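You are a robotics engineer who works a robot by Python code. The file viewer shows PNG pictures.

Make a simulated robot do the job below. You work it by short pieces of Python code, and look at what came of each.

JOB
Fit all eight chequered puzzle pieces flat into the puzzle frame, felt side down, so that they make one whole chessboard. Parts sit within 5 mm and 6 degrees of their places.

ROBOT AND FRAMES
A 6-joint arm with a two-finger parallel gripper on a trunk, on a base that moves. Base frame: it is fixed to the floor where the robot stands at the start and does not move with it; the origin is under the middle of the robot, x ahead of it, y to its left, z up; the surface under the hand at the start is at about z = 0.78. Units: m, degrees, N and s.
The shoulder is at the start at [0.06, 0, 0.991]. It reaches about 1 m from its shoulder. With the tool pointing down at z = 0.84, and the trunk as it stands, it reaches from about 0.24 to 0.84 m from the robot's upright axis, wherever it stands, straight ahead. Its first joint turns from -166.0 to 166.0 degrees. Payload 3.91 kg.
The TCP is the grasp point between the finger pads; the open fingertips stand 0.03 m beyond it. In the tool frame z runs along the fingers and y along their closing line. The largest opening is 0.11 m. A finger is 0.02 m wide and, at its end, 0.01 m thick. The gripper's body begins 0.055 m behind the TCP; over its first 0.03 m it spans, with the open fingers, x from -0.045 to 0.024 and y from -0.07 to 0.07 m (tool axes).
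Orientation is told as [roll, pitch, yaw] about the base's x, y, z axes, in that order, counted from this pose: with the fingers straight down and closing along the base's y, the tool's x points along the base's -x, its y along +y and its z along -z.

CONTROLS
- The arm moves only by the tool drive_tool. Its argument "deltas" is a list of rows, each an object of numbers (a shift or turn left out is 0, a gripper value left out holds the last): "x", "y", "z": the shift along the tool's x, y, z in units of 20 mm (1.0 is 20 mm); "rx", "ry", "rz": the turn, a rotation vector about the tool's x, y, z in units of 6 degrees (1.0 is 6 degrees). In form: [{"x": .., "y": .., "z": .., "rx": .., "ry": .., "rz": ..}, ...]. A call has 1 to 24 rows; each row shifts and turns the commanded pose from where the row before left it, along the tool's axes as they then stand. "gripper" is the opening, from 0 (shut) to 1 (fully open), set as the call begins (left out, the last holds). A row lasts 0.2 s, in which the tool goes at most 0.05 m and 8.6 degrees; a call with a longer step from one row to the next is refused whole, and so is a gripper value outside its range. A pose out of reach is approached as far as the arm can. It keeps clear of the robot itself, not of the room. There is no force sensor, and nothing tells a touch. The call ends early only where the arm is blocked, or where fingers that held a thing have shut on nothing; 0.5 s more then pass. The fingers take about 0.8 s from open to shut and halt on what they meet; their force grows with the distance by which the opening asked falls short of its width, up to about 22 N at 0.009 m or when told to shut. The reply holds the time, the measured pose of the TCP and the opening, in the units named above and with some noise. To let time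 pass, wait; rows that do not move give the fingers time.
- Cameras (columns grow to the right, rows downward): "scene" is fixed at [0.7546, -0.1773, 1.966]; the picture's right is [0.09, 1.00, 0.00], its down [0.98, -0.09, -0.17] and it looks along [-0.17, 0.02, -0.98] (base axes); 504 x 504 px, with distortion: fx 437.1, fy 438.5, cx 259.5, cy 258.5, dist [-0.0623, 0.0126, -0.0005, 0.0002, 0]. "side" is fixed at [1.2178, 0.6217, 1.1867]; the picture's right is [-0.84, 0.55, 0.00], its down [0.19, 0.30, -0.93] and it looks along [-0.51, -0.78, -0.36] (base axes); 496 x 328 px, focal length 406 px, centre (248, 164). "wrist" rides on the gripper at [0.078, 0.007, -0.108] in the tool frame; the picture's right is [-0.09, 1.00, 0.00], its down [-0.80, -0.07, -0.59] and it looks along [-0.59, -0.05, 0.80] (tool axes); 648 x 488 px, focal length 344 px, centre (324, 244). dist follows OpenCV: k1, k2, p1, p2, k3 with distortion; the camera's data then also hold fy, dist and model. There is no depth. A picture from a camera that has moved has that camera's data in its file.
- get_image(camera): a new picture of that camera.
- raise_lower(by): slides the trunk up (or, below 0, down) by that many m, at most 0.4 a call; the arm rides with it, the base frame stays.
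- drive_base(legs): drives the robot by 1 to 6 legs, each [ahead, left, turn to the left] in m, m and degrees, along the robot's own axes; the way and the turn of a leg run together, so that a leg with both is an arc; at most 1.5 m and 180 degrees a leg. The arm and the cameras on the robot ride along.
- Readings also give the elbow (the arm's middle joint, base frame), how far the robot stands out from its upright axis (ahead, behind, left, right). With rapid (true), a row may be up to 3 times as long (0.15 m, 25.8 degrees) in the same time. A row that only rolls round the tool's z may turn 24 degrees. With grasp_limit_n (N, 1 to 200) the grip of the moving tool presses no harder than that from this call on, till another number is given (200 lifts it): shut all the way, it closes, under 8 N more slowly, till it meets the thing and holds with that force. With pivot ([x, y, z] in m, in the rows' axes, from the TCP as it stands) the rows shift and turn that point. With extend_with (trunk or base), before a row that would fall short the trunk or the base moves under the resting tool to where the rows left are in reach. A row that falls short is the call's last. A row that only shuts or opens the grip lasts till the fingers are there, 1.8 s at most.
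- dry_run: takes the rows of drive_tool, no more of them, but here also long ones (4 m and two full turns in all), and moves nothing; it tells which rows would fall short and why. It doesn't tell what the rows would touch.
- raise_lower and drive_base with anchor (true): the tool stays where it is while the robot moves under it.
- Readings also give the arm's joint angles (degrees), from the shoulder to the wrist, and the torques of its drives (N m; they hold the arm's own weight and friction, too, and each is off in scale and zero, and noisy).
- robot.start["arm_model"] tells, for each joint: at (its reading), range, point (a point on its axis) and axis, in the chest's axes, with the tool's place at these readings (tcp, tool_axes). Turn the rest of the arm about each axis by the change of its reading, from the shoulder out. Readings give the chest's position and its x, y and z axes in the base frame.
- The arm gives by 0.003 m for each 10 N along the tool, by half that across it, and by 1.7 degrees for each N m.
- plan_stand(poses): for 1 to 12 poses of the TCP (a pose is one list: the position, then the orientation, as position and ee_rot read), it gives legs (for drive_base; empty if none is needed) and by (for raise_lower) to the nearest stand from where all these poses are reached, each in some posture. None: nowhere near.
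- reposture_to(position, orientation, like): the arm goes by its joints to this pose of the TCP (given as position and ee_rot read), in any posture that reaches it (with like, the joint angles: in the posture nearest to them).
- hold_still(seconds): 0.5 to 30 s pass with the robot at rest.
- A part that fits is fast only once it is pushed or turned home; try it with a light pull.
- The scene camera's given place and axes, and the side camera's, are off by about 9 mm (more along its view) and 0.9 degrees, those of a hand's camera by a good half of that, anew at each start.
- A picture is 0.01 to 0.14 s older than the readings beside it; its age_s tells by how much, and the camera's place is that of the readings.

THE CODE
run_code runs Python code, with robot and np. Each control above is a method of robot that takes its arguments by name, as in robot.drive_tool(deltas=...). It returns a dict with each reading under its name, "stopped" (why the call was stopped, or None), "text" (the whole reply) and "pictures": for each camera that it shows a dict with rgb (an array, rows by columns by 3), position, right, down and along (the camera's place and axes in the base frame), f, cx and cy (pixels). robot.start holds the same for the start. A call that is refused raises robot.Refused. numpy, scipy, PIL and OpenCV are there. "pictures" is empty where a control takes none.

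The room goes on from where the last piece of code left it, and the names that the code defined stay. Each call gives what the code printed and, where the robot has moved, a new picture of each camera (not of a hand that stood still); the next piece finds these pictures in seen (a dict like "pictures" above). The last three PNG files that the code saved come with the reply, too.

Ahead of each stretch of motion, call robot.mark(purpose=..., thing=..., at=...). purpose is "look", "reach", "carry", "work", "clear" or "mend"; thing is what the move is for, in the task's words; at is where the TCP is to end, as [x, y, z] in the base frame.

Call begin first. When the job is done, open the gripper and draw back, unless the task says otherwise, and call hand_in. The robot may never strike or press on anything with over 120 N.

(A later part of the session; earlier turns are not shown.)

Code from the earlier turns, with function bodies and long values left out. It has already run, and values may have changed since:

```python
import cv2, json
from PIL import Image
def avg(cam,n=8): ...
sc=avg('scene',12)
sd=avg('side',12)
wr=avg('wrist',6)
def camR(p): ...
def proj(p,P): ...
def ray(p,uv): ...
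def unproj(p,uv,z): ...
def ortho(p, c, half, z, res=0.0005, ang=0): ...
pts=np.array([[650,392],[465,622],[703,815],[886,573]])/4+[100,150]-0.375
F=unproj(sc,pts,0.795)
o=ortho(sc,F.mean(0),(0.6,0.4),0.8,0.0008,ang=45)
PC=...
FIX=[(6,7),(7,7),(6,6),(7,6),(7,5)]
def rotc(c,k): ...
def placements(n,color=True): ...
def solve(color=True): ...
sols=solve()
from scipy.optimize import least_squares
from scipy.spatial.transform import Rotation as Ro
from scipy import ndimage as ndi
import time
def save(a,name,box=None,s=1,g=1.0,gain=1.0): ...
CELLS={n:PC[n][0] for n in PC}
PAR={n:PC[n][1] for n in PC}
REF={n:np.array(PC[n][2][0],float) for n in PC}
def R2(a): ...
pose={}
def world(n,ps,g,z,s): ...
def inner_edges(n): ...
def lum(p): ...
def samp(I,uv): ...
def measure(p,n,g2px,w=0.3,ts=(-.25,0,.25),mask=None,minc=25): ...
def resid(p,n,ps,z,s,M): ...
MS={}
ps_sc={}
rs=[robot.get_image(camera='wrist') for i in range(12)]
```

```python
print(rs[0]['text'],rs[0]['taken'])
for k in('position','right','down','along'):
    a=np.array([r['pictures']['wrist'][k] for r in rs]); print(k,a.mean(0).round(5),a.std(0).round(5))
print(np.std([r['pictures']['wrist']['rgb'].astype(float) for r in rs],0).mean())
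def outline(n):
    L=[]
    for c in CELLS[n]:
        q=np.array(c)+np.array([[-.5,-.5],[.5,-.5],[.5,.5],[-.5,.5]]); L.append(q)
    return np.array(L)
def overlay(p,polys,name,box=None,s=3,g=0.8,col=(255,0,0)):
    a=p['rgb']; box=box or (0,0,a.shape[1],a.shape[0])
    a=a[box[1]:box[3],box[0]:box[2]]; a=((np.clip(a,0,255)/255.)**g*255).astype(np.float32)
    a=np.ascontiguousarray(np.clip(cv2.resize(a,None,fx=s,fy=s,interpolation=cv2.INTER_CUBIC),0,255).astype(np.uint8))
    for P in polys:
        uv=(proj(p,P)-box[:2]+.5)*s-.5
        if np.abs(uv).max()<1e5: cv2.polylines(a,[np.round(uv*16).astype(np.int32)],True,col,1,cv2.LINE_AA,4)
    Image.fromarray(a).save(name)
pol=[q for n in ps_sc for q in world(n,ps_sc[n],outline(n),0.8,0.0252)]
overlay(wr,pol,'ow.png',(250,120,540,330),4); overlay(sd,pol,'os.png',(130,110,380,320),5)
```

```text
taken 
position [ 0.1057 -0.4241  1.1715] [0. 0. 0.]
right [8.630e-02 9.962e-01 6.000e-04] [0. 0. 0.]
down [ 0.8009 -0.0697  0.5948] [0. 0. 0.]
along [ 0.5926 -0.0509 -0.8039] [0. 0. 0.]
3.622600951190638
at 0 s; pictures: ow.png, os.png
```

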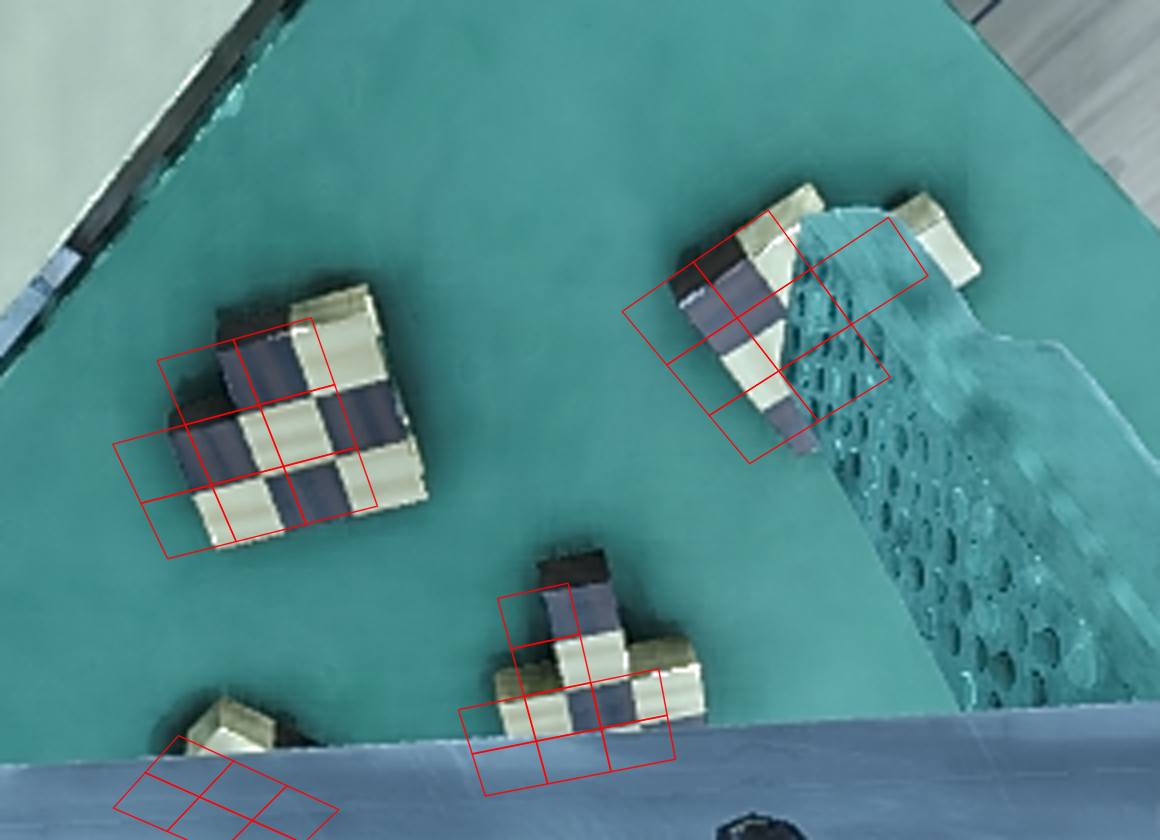

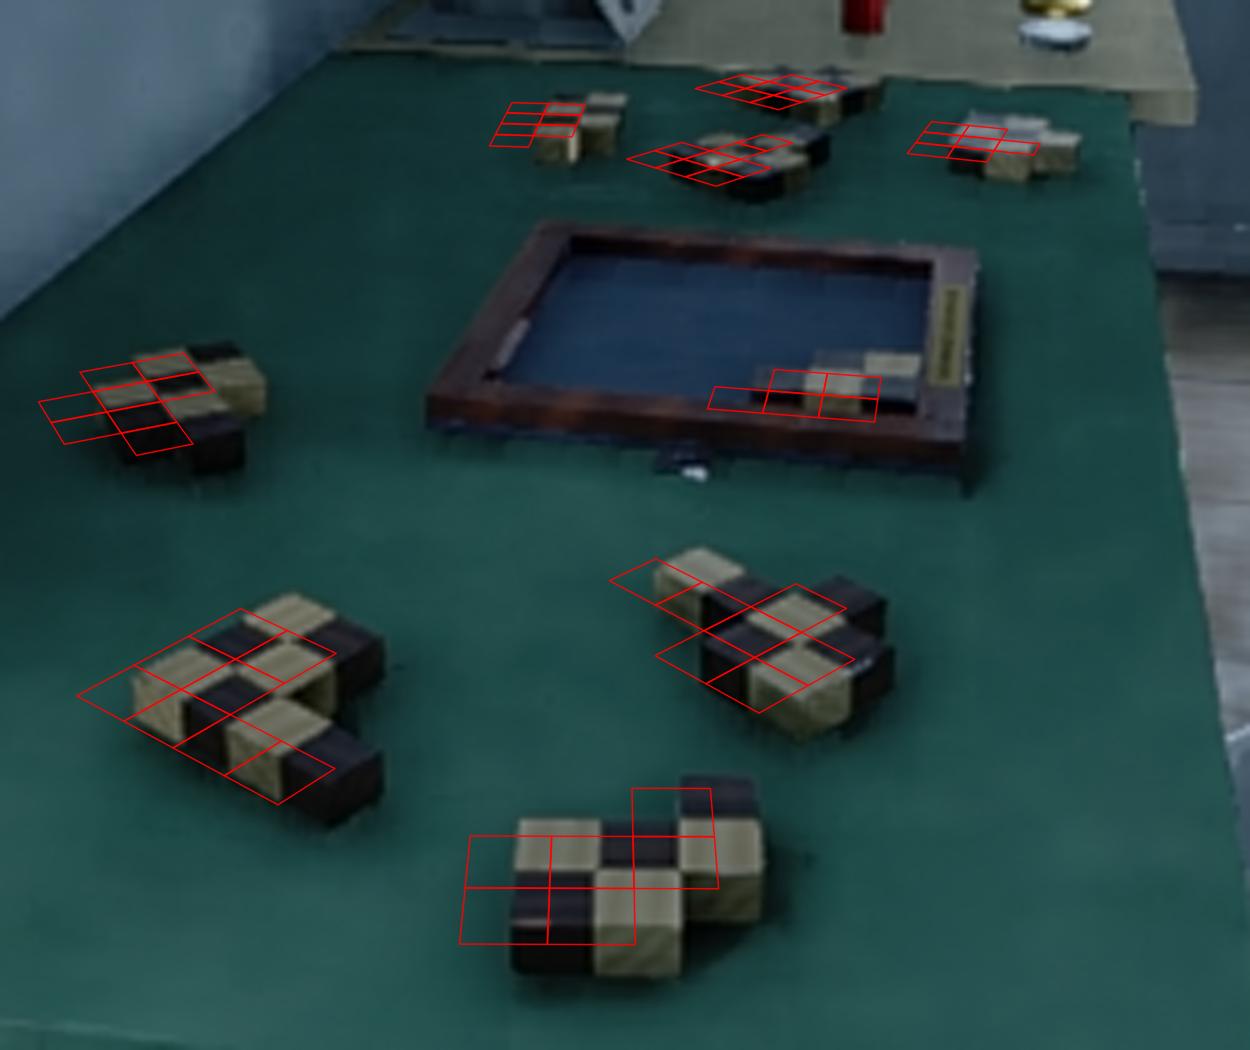

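```python
def corr(p,d):
    q=dict(p); R=camR(p); u,_,vt=np.linalg.svd(R); R=u@vt
    q['position']=p['position']+R.T@d[:3]
    Rn=Ro.from_rotvec(np.radians(d[3:6])).as_matrix().T@R
    q['right'],q['down'],q['along']=Rn; return q
def fit_img(p,n,ps,z,s,shift=(0,0),mask=None,w=0.35,it=4,minc=25):
    ps=np.array(ps,float)
    c=proj(p,[ps[0],ps[1],z]); ps[:2]=unproj(p,c+shift,z)[0,:2]
    for i in range(it):
        M=measure(p,n,lambda G:proj(p,world(n,ps,G,z,s)),w=w,mask=mask,minc=minc)
        if len(M)<5: return None,M,9
        p0=ps.copy()
        r=least_squares(lambda y:np.r_[resid(p,n,y[:3],z,s,M)-y[3],y[3],(y[:3]-p0)*[10,10,.01]],np.r_[ps,0],x_scale=[.001,.001,1,1],loss='soft_l1',f_scale=.3); ps=r.x[:3]
    return ps,M,r.fun[:len(M)].std()
def wmask(width=0.11):
    m=np.zeros((488,648),np.uint8)
    cv2.fillPoly(m,[np.array([[0,330],[60,308],[100,312],[590,283],[648,320],[648,488],[0,488]])],1)
    k=(0.11-width)/0.11
    L=np.array([[170,192],[199,188],[211,228],[172,318],[68,318],[122,238],[146,224]],float)
    Rr=np.array([[445,170],[474,167],[500,198],[520,202],[592,292],[486,300],[442,212]],float)
    L[:,0]+=k*np.array([125,125,118,165,185,150,140]); Rr[:,0]-=k*np.array([130,130,145,150,190,165,120])
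    cv2.fillPoly(m,[L.astype(np.int32)],1); cv2.fillPoly(m,[Rr.astype(np.int32)],1); return m
VIEWS=[dict(cam='scene',p=sc,M=dict(MS))]
v=dict(cam='side',p=sd,M={})
for n,sh in dict(G=(10,-3.4),H=(10,-3.3),F=(8.5,-2.2),E=(11,-2.5)).items():
    ps,M,e=fit_img(sd,n,ps_sc[n],0.8,0.0252,sh,minc=15); print(n,ps,len(M),e); v['M'][n]=M
VIEWS.append(v)
v=dict(cam='wrist',p=wr,M={})
for n,sh in dict(B=(13.5,-3),C=(10.5,-3.5),A=(14,-1)).items():
    ps,M,e=fit_img(wr,n,ps_sc[n],0.8,0.0252,sh,mask=wmask()); print(n,ps,len(M),e)
    if ps is not None: v['M'][n]=M
VIEWS.append(v)
ST=dict(s=np.array([.0252]),z=np.array([.8]),dz=np.array([.004]),scene=np.zeros(7),side=np.zeros(7),wrist=np.zeros(7))
for n in ps_sc: ST[n]=ps_sc[n].copy()
def zof(n,S): return S['z'][0]+(S['dz'][0] if (n=='X' or len(n)>1) else 0)
def vcam(i,S):
    v=VIEWS[i]; q=corr(v['p'],S[v['cam']])
    if v['cam']=='wrist': q=corr(q,S['v%d'%i])
    return q
def BA(verbose=True):
    for i,v in enumerate(VIEWS):
        if v['cam']=='wrist': ST.setdefault('v%d'%i,np.zeros(6))
    keys=list(ST); ix=np.cumsum([0]+[len(ST[k]) for k in keys])
    un=lambda x:{k:x[ix[i]:ix[i+1]] for i,k in enumerate(keys)}
    def sc_(k): return {1:[.001],3:[.001,.001,.3],6:[.001]*3+[.1]*3,7:[.001]*3+[.1]*4}[len(ST[k])]
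    def f(x,info=False):
        S=un(x); r=[]
        for i,v in enumerate(VIEWS):
            q=vcam(i,S); sg=dict(scene=.15,side=.35,wrist=.35)[v['cam']]
            for n,M in v['M'].items():
                e=resid(q,n[0],S[n],zof(n,S),S['s'][0],M)-S[v['cam']][6]; r.append(e/sg/(1+(e/sg/2)**2)**.25)
                if info: print('%d%s:%.2f'%(i,n,np.sqrt((e**2).mean())),end=' ')
            if v['cam']=='wrist': r.append(S['v%d'%i]/np.repeat(v.get('sig',(.0005,.08)),3))
        for c,a,b in(('scene',.006,.55),('side',.006,.55),('wrist',.0035,.33)): r.append(S[c]/np.r_[a,a,a*1.5,b,b,b,.5])
        r.append((S['dz']-.004)/.003); r.append((S['z']-.8)/.01)
        return np.concatenate(r)
    r=least_squares(f,np.concatenate([ST[k] for k in keys]),x_scale=np.concatenate([sc_(k) for k in keys]),max_nfev=12,xtol=1e-5,ftol=1e-5)
    ST.update(un(r.x)); sd_=un(np.sqrt(np.diag(np.linalg.pinv(r.jac.T@r.jac,rcond=1e-18))))
    if verbose:
        f(r.x,True); print('\ncost',r.cost,len(r.fun))
        for k in keys:
            if verbose is True or k in verbose: print(k,np.round(ST[k],4),np.round(sd_[k],4))
np.set_printoptions(suppress=True,linewidth=200)
t=time.time(); BA(); print(time.time()-t)
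q=vcam(0,ST); T=unproj(q,[[177,130],[469,355],[34,287]],0.78); print(T)
tv=(T[1]-T[0])[:2]; tv/=np.linalg.norm(tv); nv=np.array([tv[1],-tv[0]]); print(tv,nv,T[:,:2]@nv,T[:,:2]@tv)
for n in ps_sc: print(n,(ST[n][:2]@tv).round(3),(ST[n][:2]@nv).round(3))
```

```text
G [ 0.9205982   0.19324716 55.20321966] 18 0.07956656881191765
H [ 0.96829832  0.0408481  17.5051491 ] 27 0.09064775030518839
F [ 0.79596196  0.11369987 98.93939319] 21 0.09167391915169687
E [ 0.90347922 -0.21466363 83.48057249] 27 0.11153307615208438
B [ 0.35526372 -0.44891199 12.26779908] 30 0.07149105953583787
C None 3 9
A None 1 9
0A:0.06 0B:0.08 0C:0.08 0D:0.06 0E:0.11 0F:0.08 0G:0.08 0H:0.08 0X:0.07 1G:0.11 1H:0.10 1F:0.08 1E:0.15 2B:0.06 
cost 35.46260945068615 365
s [0.025] [0.0001]
z [0.8023] [0.004]
dz [0.0036] [0.0029]
scene [-0.0012 -0.0018  0.0099  0.1371  0.6356  0.2969 -0.1174] [0.0045 0.0047 0.0058 0.2269 0.2031 0.2187 0.0111]
side [-0.0018 -0.0008 -0.0083 -0.355  -0.5616 -0.2185 -0.3036] [0.0048 0.0041 0.0068 0.0826 0.2096 0.1115 0.0379]
wrist [-0.0003  0.0001 -0.0009 -0.043  -0.0164 -0.0195 -0.1414] [0.0033 0.0032 0.0041 0.3002 0.2938 0.2689 0.0662]
A [ 0.324  -0.2749 36.0764] [0.0037 0.0036 0.3864]
B [ 0.3541 -0.4492 12.2863] [0.0038 0.0038 0.2704]
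C [ 0.4857 -0.3414 10.9777] [0.0036 0.0035 0.3807]
D [ 0.5373 -0.4815 50.4405] [0.0038 0.0038 0.3627]
E [ 0.9222 -0.2024 83.4123] [0.0043 0.0036 0.3224]
F [ 0.8109  0.1201 99.4884] [0.0039 0.0039 0.4367]
G [ 0.9333  0.1993 56.0166] [0.0043 0.0043 0.3607]
H [ 0.983   0.0493 17.8324] [0.0044 0.0039 0.3194]
X [ 0.6577 -0.1338 45.7912] [0.0037 0.0034 0.5206]
v2 [-0.      0.     -0.     -0.0025 -0.001  -0.0011] [0.0005 0.0005 0.0005 0.0796 0.0795 0.0792]
0.8037393093109131
[[ 0.14584309 -0.34867517  0.78      ]
 [ 0.85819445  0.38894291  0.78      ]
 [ 0.56472345 -0.76782671  0.78      ]]
[0.69467949 0.7193194 ] [ 0.7193194  -0.69467949] [0.34712526 0.34712526 0.93961001] [-0.14949461  0.87594427 -0.16001085]
A 0.027 0.424
B -0.077 0.567
C 0.092 0.587
D 0.027 0.721
E 0.495 0.804
F 0.65 0.5
G 0.792 0.533
H 0.718 0.673
X 0.361 0.566
at 0 s; pictures: none, as the robot has not moved
```

```python
goal=0.325*tv+0.015*nv; print(goal)
robot.mark(purpose='reach',thing='chequered puzzle pieces',at=[0.1823+goal[0],-0.4318+goal[1],1.063])
last=robot.drive_base(legs=[[float(goal[0]),float(goal[1]),0]])
print(last['text'])
```

```text
[0.23656063 0.22335861]
time: 2.3
position: [0.4224, -0.2047, 1.0625]
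ee_rot: [0.1, 0.0, 0.3]
grip_width: 0.11
joint angles: [65.6, 21.2, 0.0, 83.9, 0.0, 75.0, -65.6]
joint torques: [-0.77, -12.72, 1.12, -7.3, -0.73, -0.03, -0.15]
elbow: [0.343, 0.1261, 1.4094]
trunk travel left (down, up): [-0.406, 0.134]
robot x, y, heading: [0.2376, 0.229, 0.2]
stands out: [0.292, 0.28, 0.28, 0.502]
chest position: [0.2387, 0.2242, 0.9902]
chest axes: [[1.0, 0.0045, 0.0004], [-0.0045, 1.0, 0.0015], [-0.0004, -0.0015, 1.0]]
at 2 s; pictures: scene, wrist, side
```

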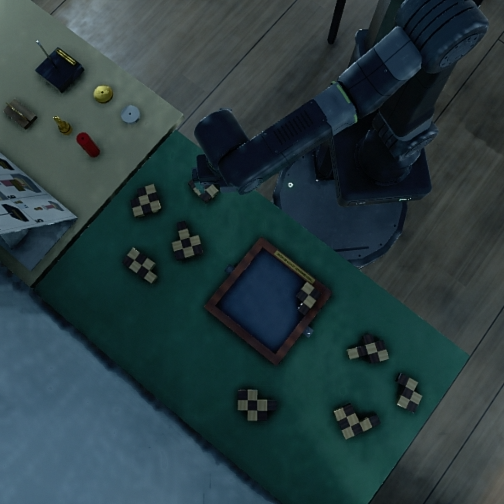

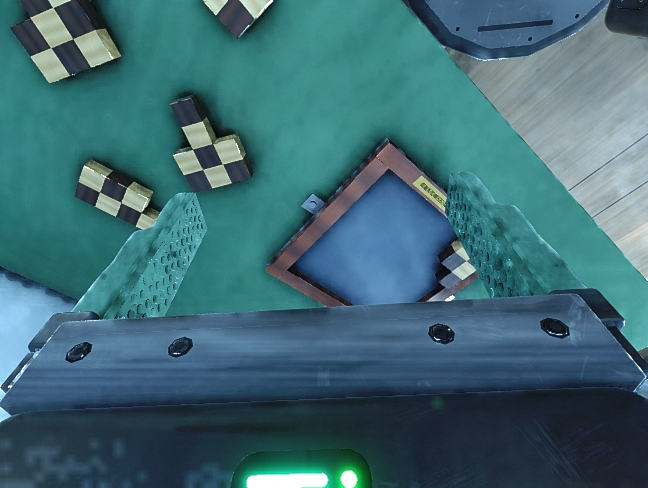

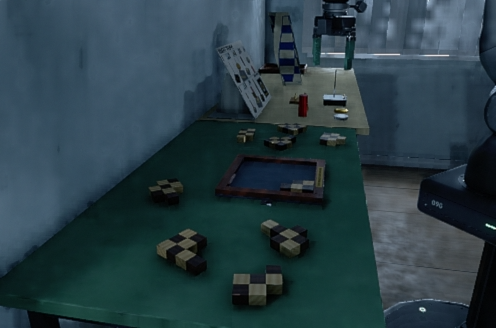

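```python
w2=avg('wrist',8); print({k:v for k,v in w2.items() if k!='rgb'}); print({k:v for k,v in seen['wrist'].items() if k!='rgb'})
R0=np.diag([-1.,1,-1])
def Rtool(e): return Ro.from_euler('xyz',e,degrees=True).as_matrix()@R0
def eul(R): return Ro.from_matrix(R@R0).as_euler('xyz',degrees=True)
AM=robot.start['arm_model']
def fk(r,q=None):
    q=np.array(r['joint angles'] if q is None else q)-AM['at']; R=np.eye(3); t=np.zeros(3)
    for a,pt,d in zip(AM['axis'],AM['point'],q):
        a=np.array(a); 
        if not a.any(): continue
        Ri=Ro.from_rotvec(a/np.linalg.norm(a)*np.radians(d)).as_matrix(); ti=np.array(pt)-Ri@pt
        t=t+R@ti; R=R@Ri
    C=np.array(r['chest axes']).T
    return np.array(r['chest position'])+C@(R@AM['tcp']+t), C@R@np.array(AM['tool_axes']).T
for r,p in((robot.start,wr),(last,w2)):
    R=Rtool(r['ee_rot']); print(R.T@(p['position']-r['position']), (camR(p)@R).round(4).tolist())
    P,R=fk(r); print(P,eul(R),R.T@(p['position']-P),(camR(p)@R).round(4).tolist())
def addview(p,names,width=0.11,sig=(.0005,.08),mask=None,shift=(0,0)):
    q=corr(p,ST['wrist']); v=dict(cam='wrist',p=p,M={},sig=sig)
    for n in names:
        ps,M,e=fit_img(q,n[0],ST[n],zof(n,ST),ST['s'][0],mask=wmask(width) if mask is None else mask,w=.3,shift=shift)
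        print(n,None if ps is None else ((ps-ST[n])*[1000,1000,1]).round(2),len(M),round(e,2))
        if ps is not None and e<.6: v['M'][n]=M
    VIEWS.append(v); return len(VIEWS)-1
addview(w2,'BCDX'); VIEWS[2]['sig']=(.003,.2); BA()
save(w2['rgb'],'a.png',(250,120,500,320),5)
```

```text
{'position': array([ 0.3447, -0.1987,  1.1704]), 'right': array([0.0832, 0.9965, 0.0026]), 'down': array([ 0.8015, -0.0685,  0.5939]), 'along': array([ 0.5921, -0.0473, -0.8044]), 'f': 344.0, 'cx': 324.0, 'cy': 244.0, 'age_s': 0.04}
{'position': array([ 0.3447, -0.1987,  1.1704]), 'right': array([0.0832, 0.9965, 0.0026]), 'down': array([ 0.8015, -0.0685,  0.5939]), 'along': array([ 0.5921, -0.0473, -0.8044]), 'f': 344.0, 'cx': 324.0, 'cy': 244.0, 'age_s': 0.04}
[ 0.0766  0.0077 -0.1086] [[-0.0863, 0.9962, -0.0006], [-0.8009, -0.0697, -0.5948], [-0.5926, -0.0509, 0.8039]]
[ 0.18419445 -0.43033804  1.06375945] [-0.00409479  0.00106385 -0.00259916] [ 0.07849673  0.00622679 -0.10773973] [[-0.0863, 0.9962, -0.0007], [-0.8009, -0.0697, -0.5948], [-0.5926, -0.0508, 0.8039]]
[ 0.07766752  0.00659506 -0.10788865] [[-0.0884, 0.9961, -0.0009], [-0.8011, -0.0717, -0.594], [-0.5918, -0.0518, 0.8043]]
[ 0.42445073 -0.20417279  1.06221525] [0.10410613 0.01927412 0.25525623] [ 0.07976312  0.00602468 -0.10814768] [[-0.0876, 0.9961, -0.0008], [-0.801, -0.071, -0.5943], [-0.5922, -0.0514, 0.8041]]
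B [-2.45  1.97 -0.06] 23 0.08
C [-2.13  0.37 -0.52] 27 0.07
D [-3.55  0.93 -0.34] 23 0.1
X [ 1.31 -1.32 -0.4 ] 6 0.03
0A:0.06 0B:0.08 0C:0.08 0D:0.06 0E:0.12 0F:0.08 0G:0.08 0H:0.07 0X:0.07 1G:0.11 1H:0.10 1F:0.08 1E:0.15 2B:0.07 3B:0.06 3C:0.09 3D:0.09 3X:0.04 
cost 39.14216721854707 450
s [0.025] [0.0001]
z [0.802] [0.0037]
dz [0.0053] [0.0009]
scene [-0.0025 -0.002   0.0108  0.1767  0.6831  0.4149 -0.1173] [0.0041 0.0039 0.0054 0.1592 0.186  0.1945 0.0111]
side [-0.0031 -0.001  -0.0068 -0.357  -0.4475 -0.1673 -0.3032] [0.0043 0.0037 0.006  0.0817 0.1919 0.103  0.0379]
wrist [ 0.0006  0.     -0.0015 -0.0244 -0.0377 -0.3417 -0.1713] [0.0031 0.003  0.0036 0.1528 0.1677 0.1848 0.0355]
A [ 0.3227 -0.2746 35.9563] [0.0036 0.0033 0.3731]
B [ 0.3525 -0.4489 12.4034] [0.0037 0.0037 0.2401]
C [ 0.4842 -0.3414 10.8229] [0.0034 0.0034 0.2917]
D [ 0.5355 -0.4815 50.3782] [0.0036 0.0038 0.2929]
E [ 0.9209 -0.2033 83.2875] [0.0038 0.0033 0.3076]
F [ 0.8103  0.1193 99.3549] [0.0035 0.0034 0.4246]
G [ 0.9328  0.1981 55.8787] [0.0038 0.0037 0.343 ]
H [ 0.9821  0.0481 17.6931] [0.0039 0.0034 0.3016]
X [ 0.6567 -0.1345 45.6878] [0.0034 0.0031 0.4959]
v2 [-0.0003 -0.0011 -0.0002  0.0329 -0.0216  0.0596] [0.0019 0.0018 0.0023 0.1778 0.1776 0.1722]
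v3 [ 0.      0.     -0.     -0.0067  0.0012 -0.0296] [0.0005 0.0005 0.0005 0.0769 0.0771 0.0769]
at 2 s; pictures: a.png
```

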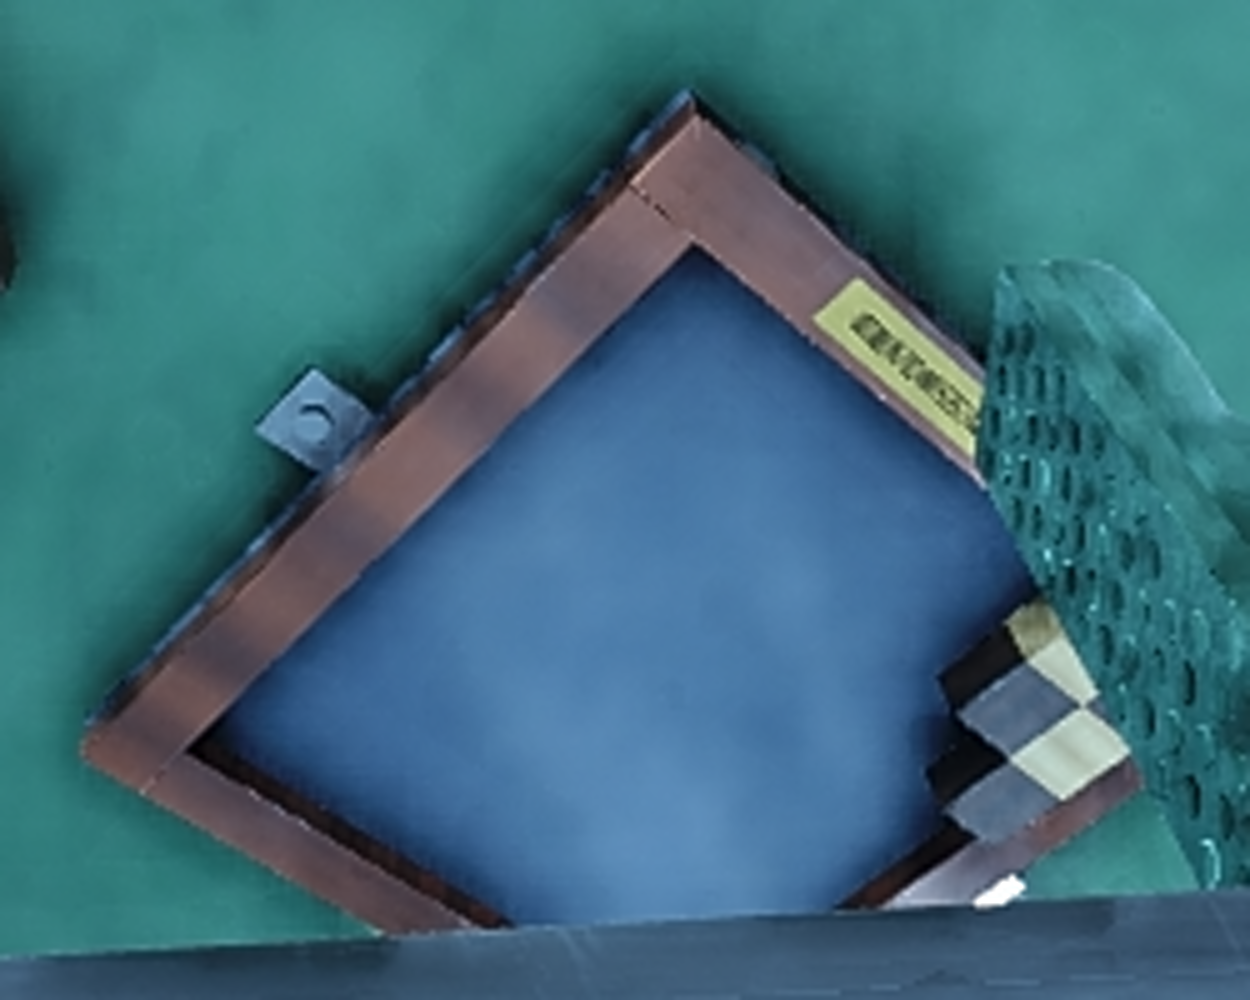

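```python
def px(pt,box,s): return (np.array(pt,float)+.5)/s-.5+box
def tri(obs):
    A=np.zeros((3,3)); b=np.zeros(3)
    for p,uv in obs:
        d=ray(p,uv)[0]; d/=np.linalg.norm(d); Q=np.eye(3)-np.outer(d,d); w=1/np.sum((p['position']-[.65,-.13,.8])**2); A+=Q*w; b+=w*Q@p['position']
    X=np.linalg.solve(A,b); return X,[np.round(proj(p,X)-uv,2) for p,uv in obs]
c0,c1,c3=vcam(0,ST),vcam(1,ST),vcam(3,ST)
for nm,a,b,c in(('iTL',(650,392),(932,260),(695,243)),('iBL',(465,622),(571,235),(188,750)),('oTL',(647,348),(980,250),(697,117)),('oBL',(416,625),(543,222),(80,748)),('iBR',(703,815),(484,376),None),('oBR',(707,862),(428,392),None),('oTR',(931,570),(965,438),None)):
    obs=[(c0,px(a,(100,150),4)),(c1,px(b,(130,110),5))]+([(c3,px(c,(250,120),5))] if c else [])
    X,e=tri(obs); print(nm,X.round(4),(R2(-ST['X'][2])@(X[:2]-ST['X'][:2])).round(4),e)
z=ST['z'][0]
pol=[q for n in 'GHFE' for zz in (z,z-.02) for q in world(n,ST[n],outline(n),zz,.025)]
overlay(c1,pol,'a.png',(145,210,325,320),8,g=.6)
save(sd['rgb'],'b.png',(145,210,325,320),8,.6)
save(sd['rgb'],'c.png',(205,145,340,220),10,.6)
```

```text
iTL [ 0.5157 -0.1373  0.7993] [-0.1006  0.0989] [array([-0.1 , -0.58]), array([0.23, 0.34]), array([-0.11,  0.33])]
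iBL [ 0.659  -0.2757  0.8   ] [-0.0995 -0.1003] [array([-0.71,  0.  ]), array([0.2 , 0.13]), array([0.17, 0.08])]
oTL [ 0.4852 -0.1372  0.7996] [-0.1218  0.1208] [array([-0.43, -0.61]), array([-0.91,  0.12]), array([ 0.49, -0.12])]
oBL [ 0.6579 -0.3072  0.7977] [-0.1228 -0.1215] [array([-0.27,  0.02]), array([0.28, 0.21]), array([0.  , 0.12])]
iBR [ 0.7985 -0.1307  0.8026] [ 0.1017 -0.0988] [array([-0.03,  0.07]), array([ 0.07, -0.  ])]
oBR [ 0.8282 -0.1311  0.8016] [ 0.1222 -0.1203] [array([ 0.01, -0.02]), array([-0.01, -0.  ])]
oTR [0.6541 0.0376 0.8013] [0.1213 0.1221] [array([ 0.28, -0.43]), array([-0.49,  0.06])]
at 2 s; pictures: a.png, b.png, c.png
```

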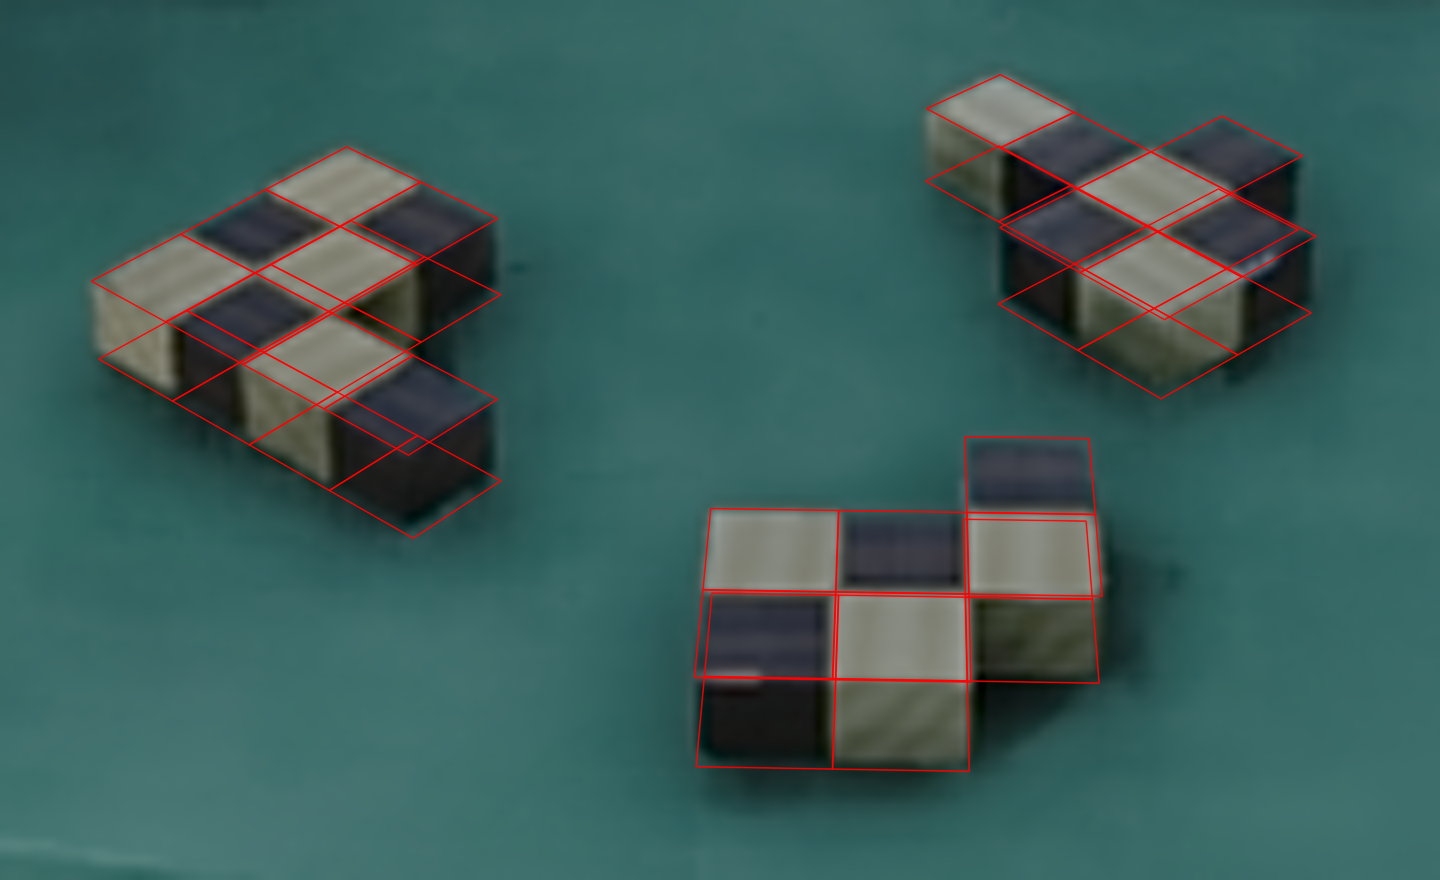

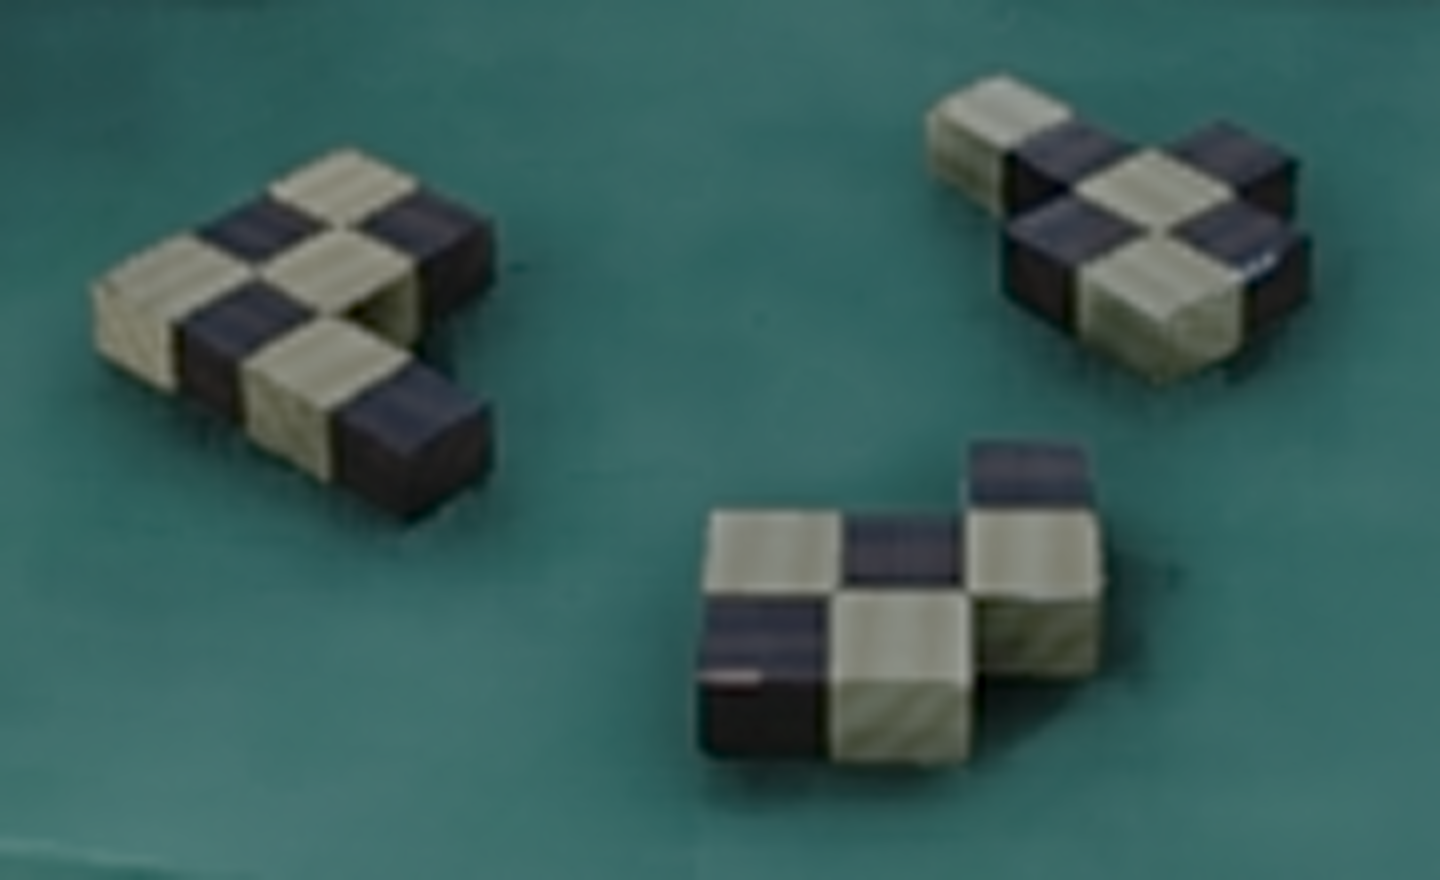

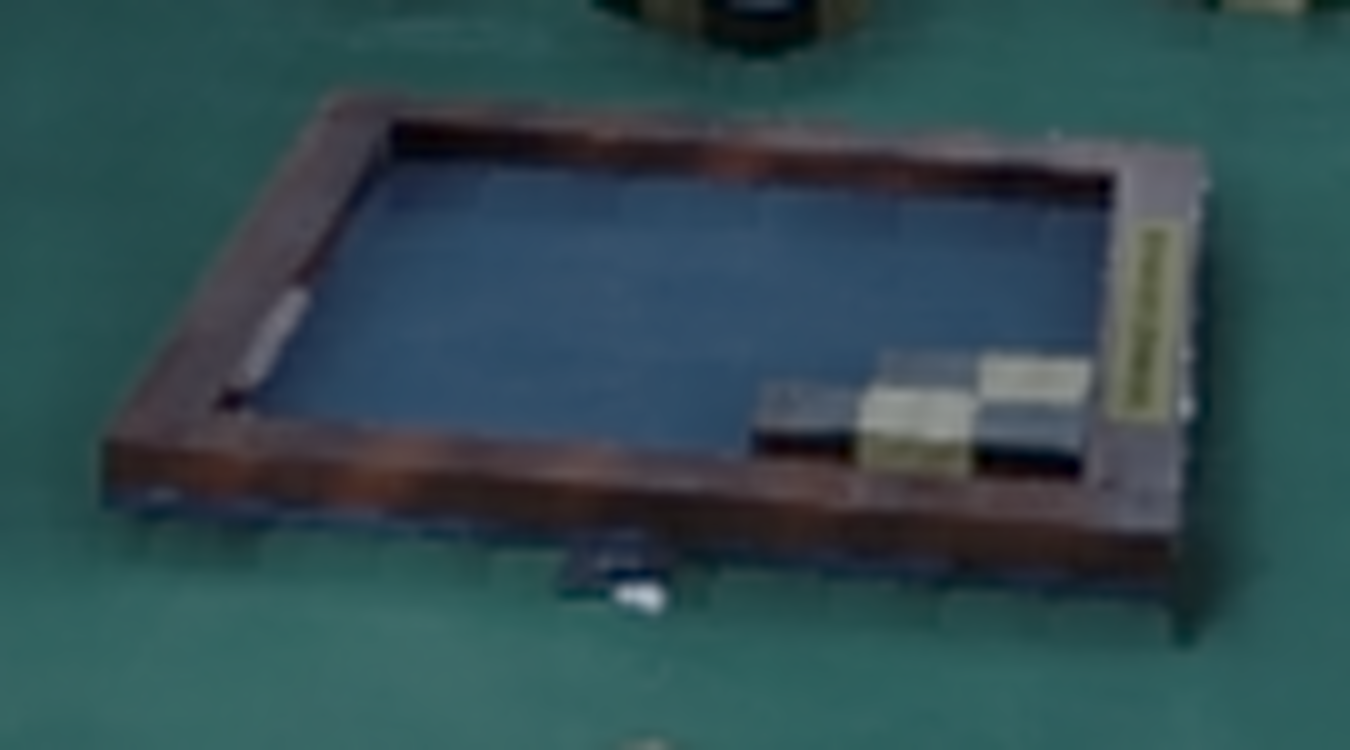

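```python
RCT=np.array([[-0.0863, 0.9962, -0.0006], [-0.8009, -0.0697, -0.5948], [-0.5926, -0.0509, 0.8039]]); u,_,vt=np.linalg.svd(RCT); RCT=u@vt
PCT=np.array([0.078,0.007,-0.108])
def toolcam(p,d=None):
    q=dict(p); q['position']=PCT.copy(); q['right'],q['down'],q['along']=RCT
    return corr(q,ST['wrist'] if d is None else d)
def fingers(w):
    return [np.array([[-.01,y,.03],[.01,y,.03],[.01,y,-.03],[-.01,y,-.03]]) for y in(-w/2,w/2)]+[np.array([[.01,y,.03],[.01,y+np.sign(y)*.01,.03],[.01,y+np.sign(y)*.01,.0],[.01,y,0]]) for y in(-w/2,w/2)]
overlay(toolcam(wr),fingers(.11),'a.png',(60,170,230,330),7)
overlay(toolcam(w2),fingers(.11),'b.png',(430,150,600,310),7)
P,R=np.array(last['position']),Rtool(last['ee_rot'])
s2=avg('side',8)
overlay(corr(s2,ST['side']),[q@R.T+P for q in fingers(.11)],'c.png',(295,0,385,80),12,g=.6)
```

```text
at 2 s; pictures: a.png, b.png, c.png
```

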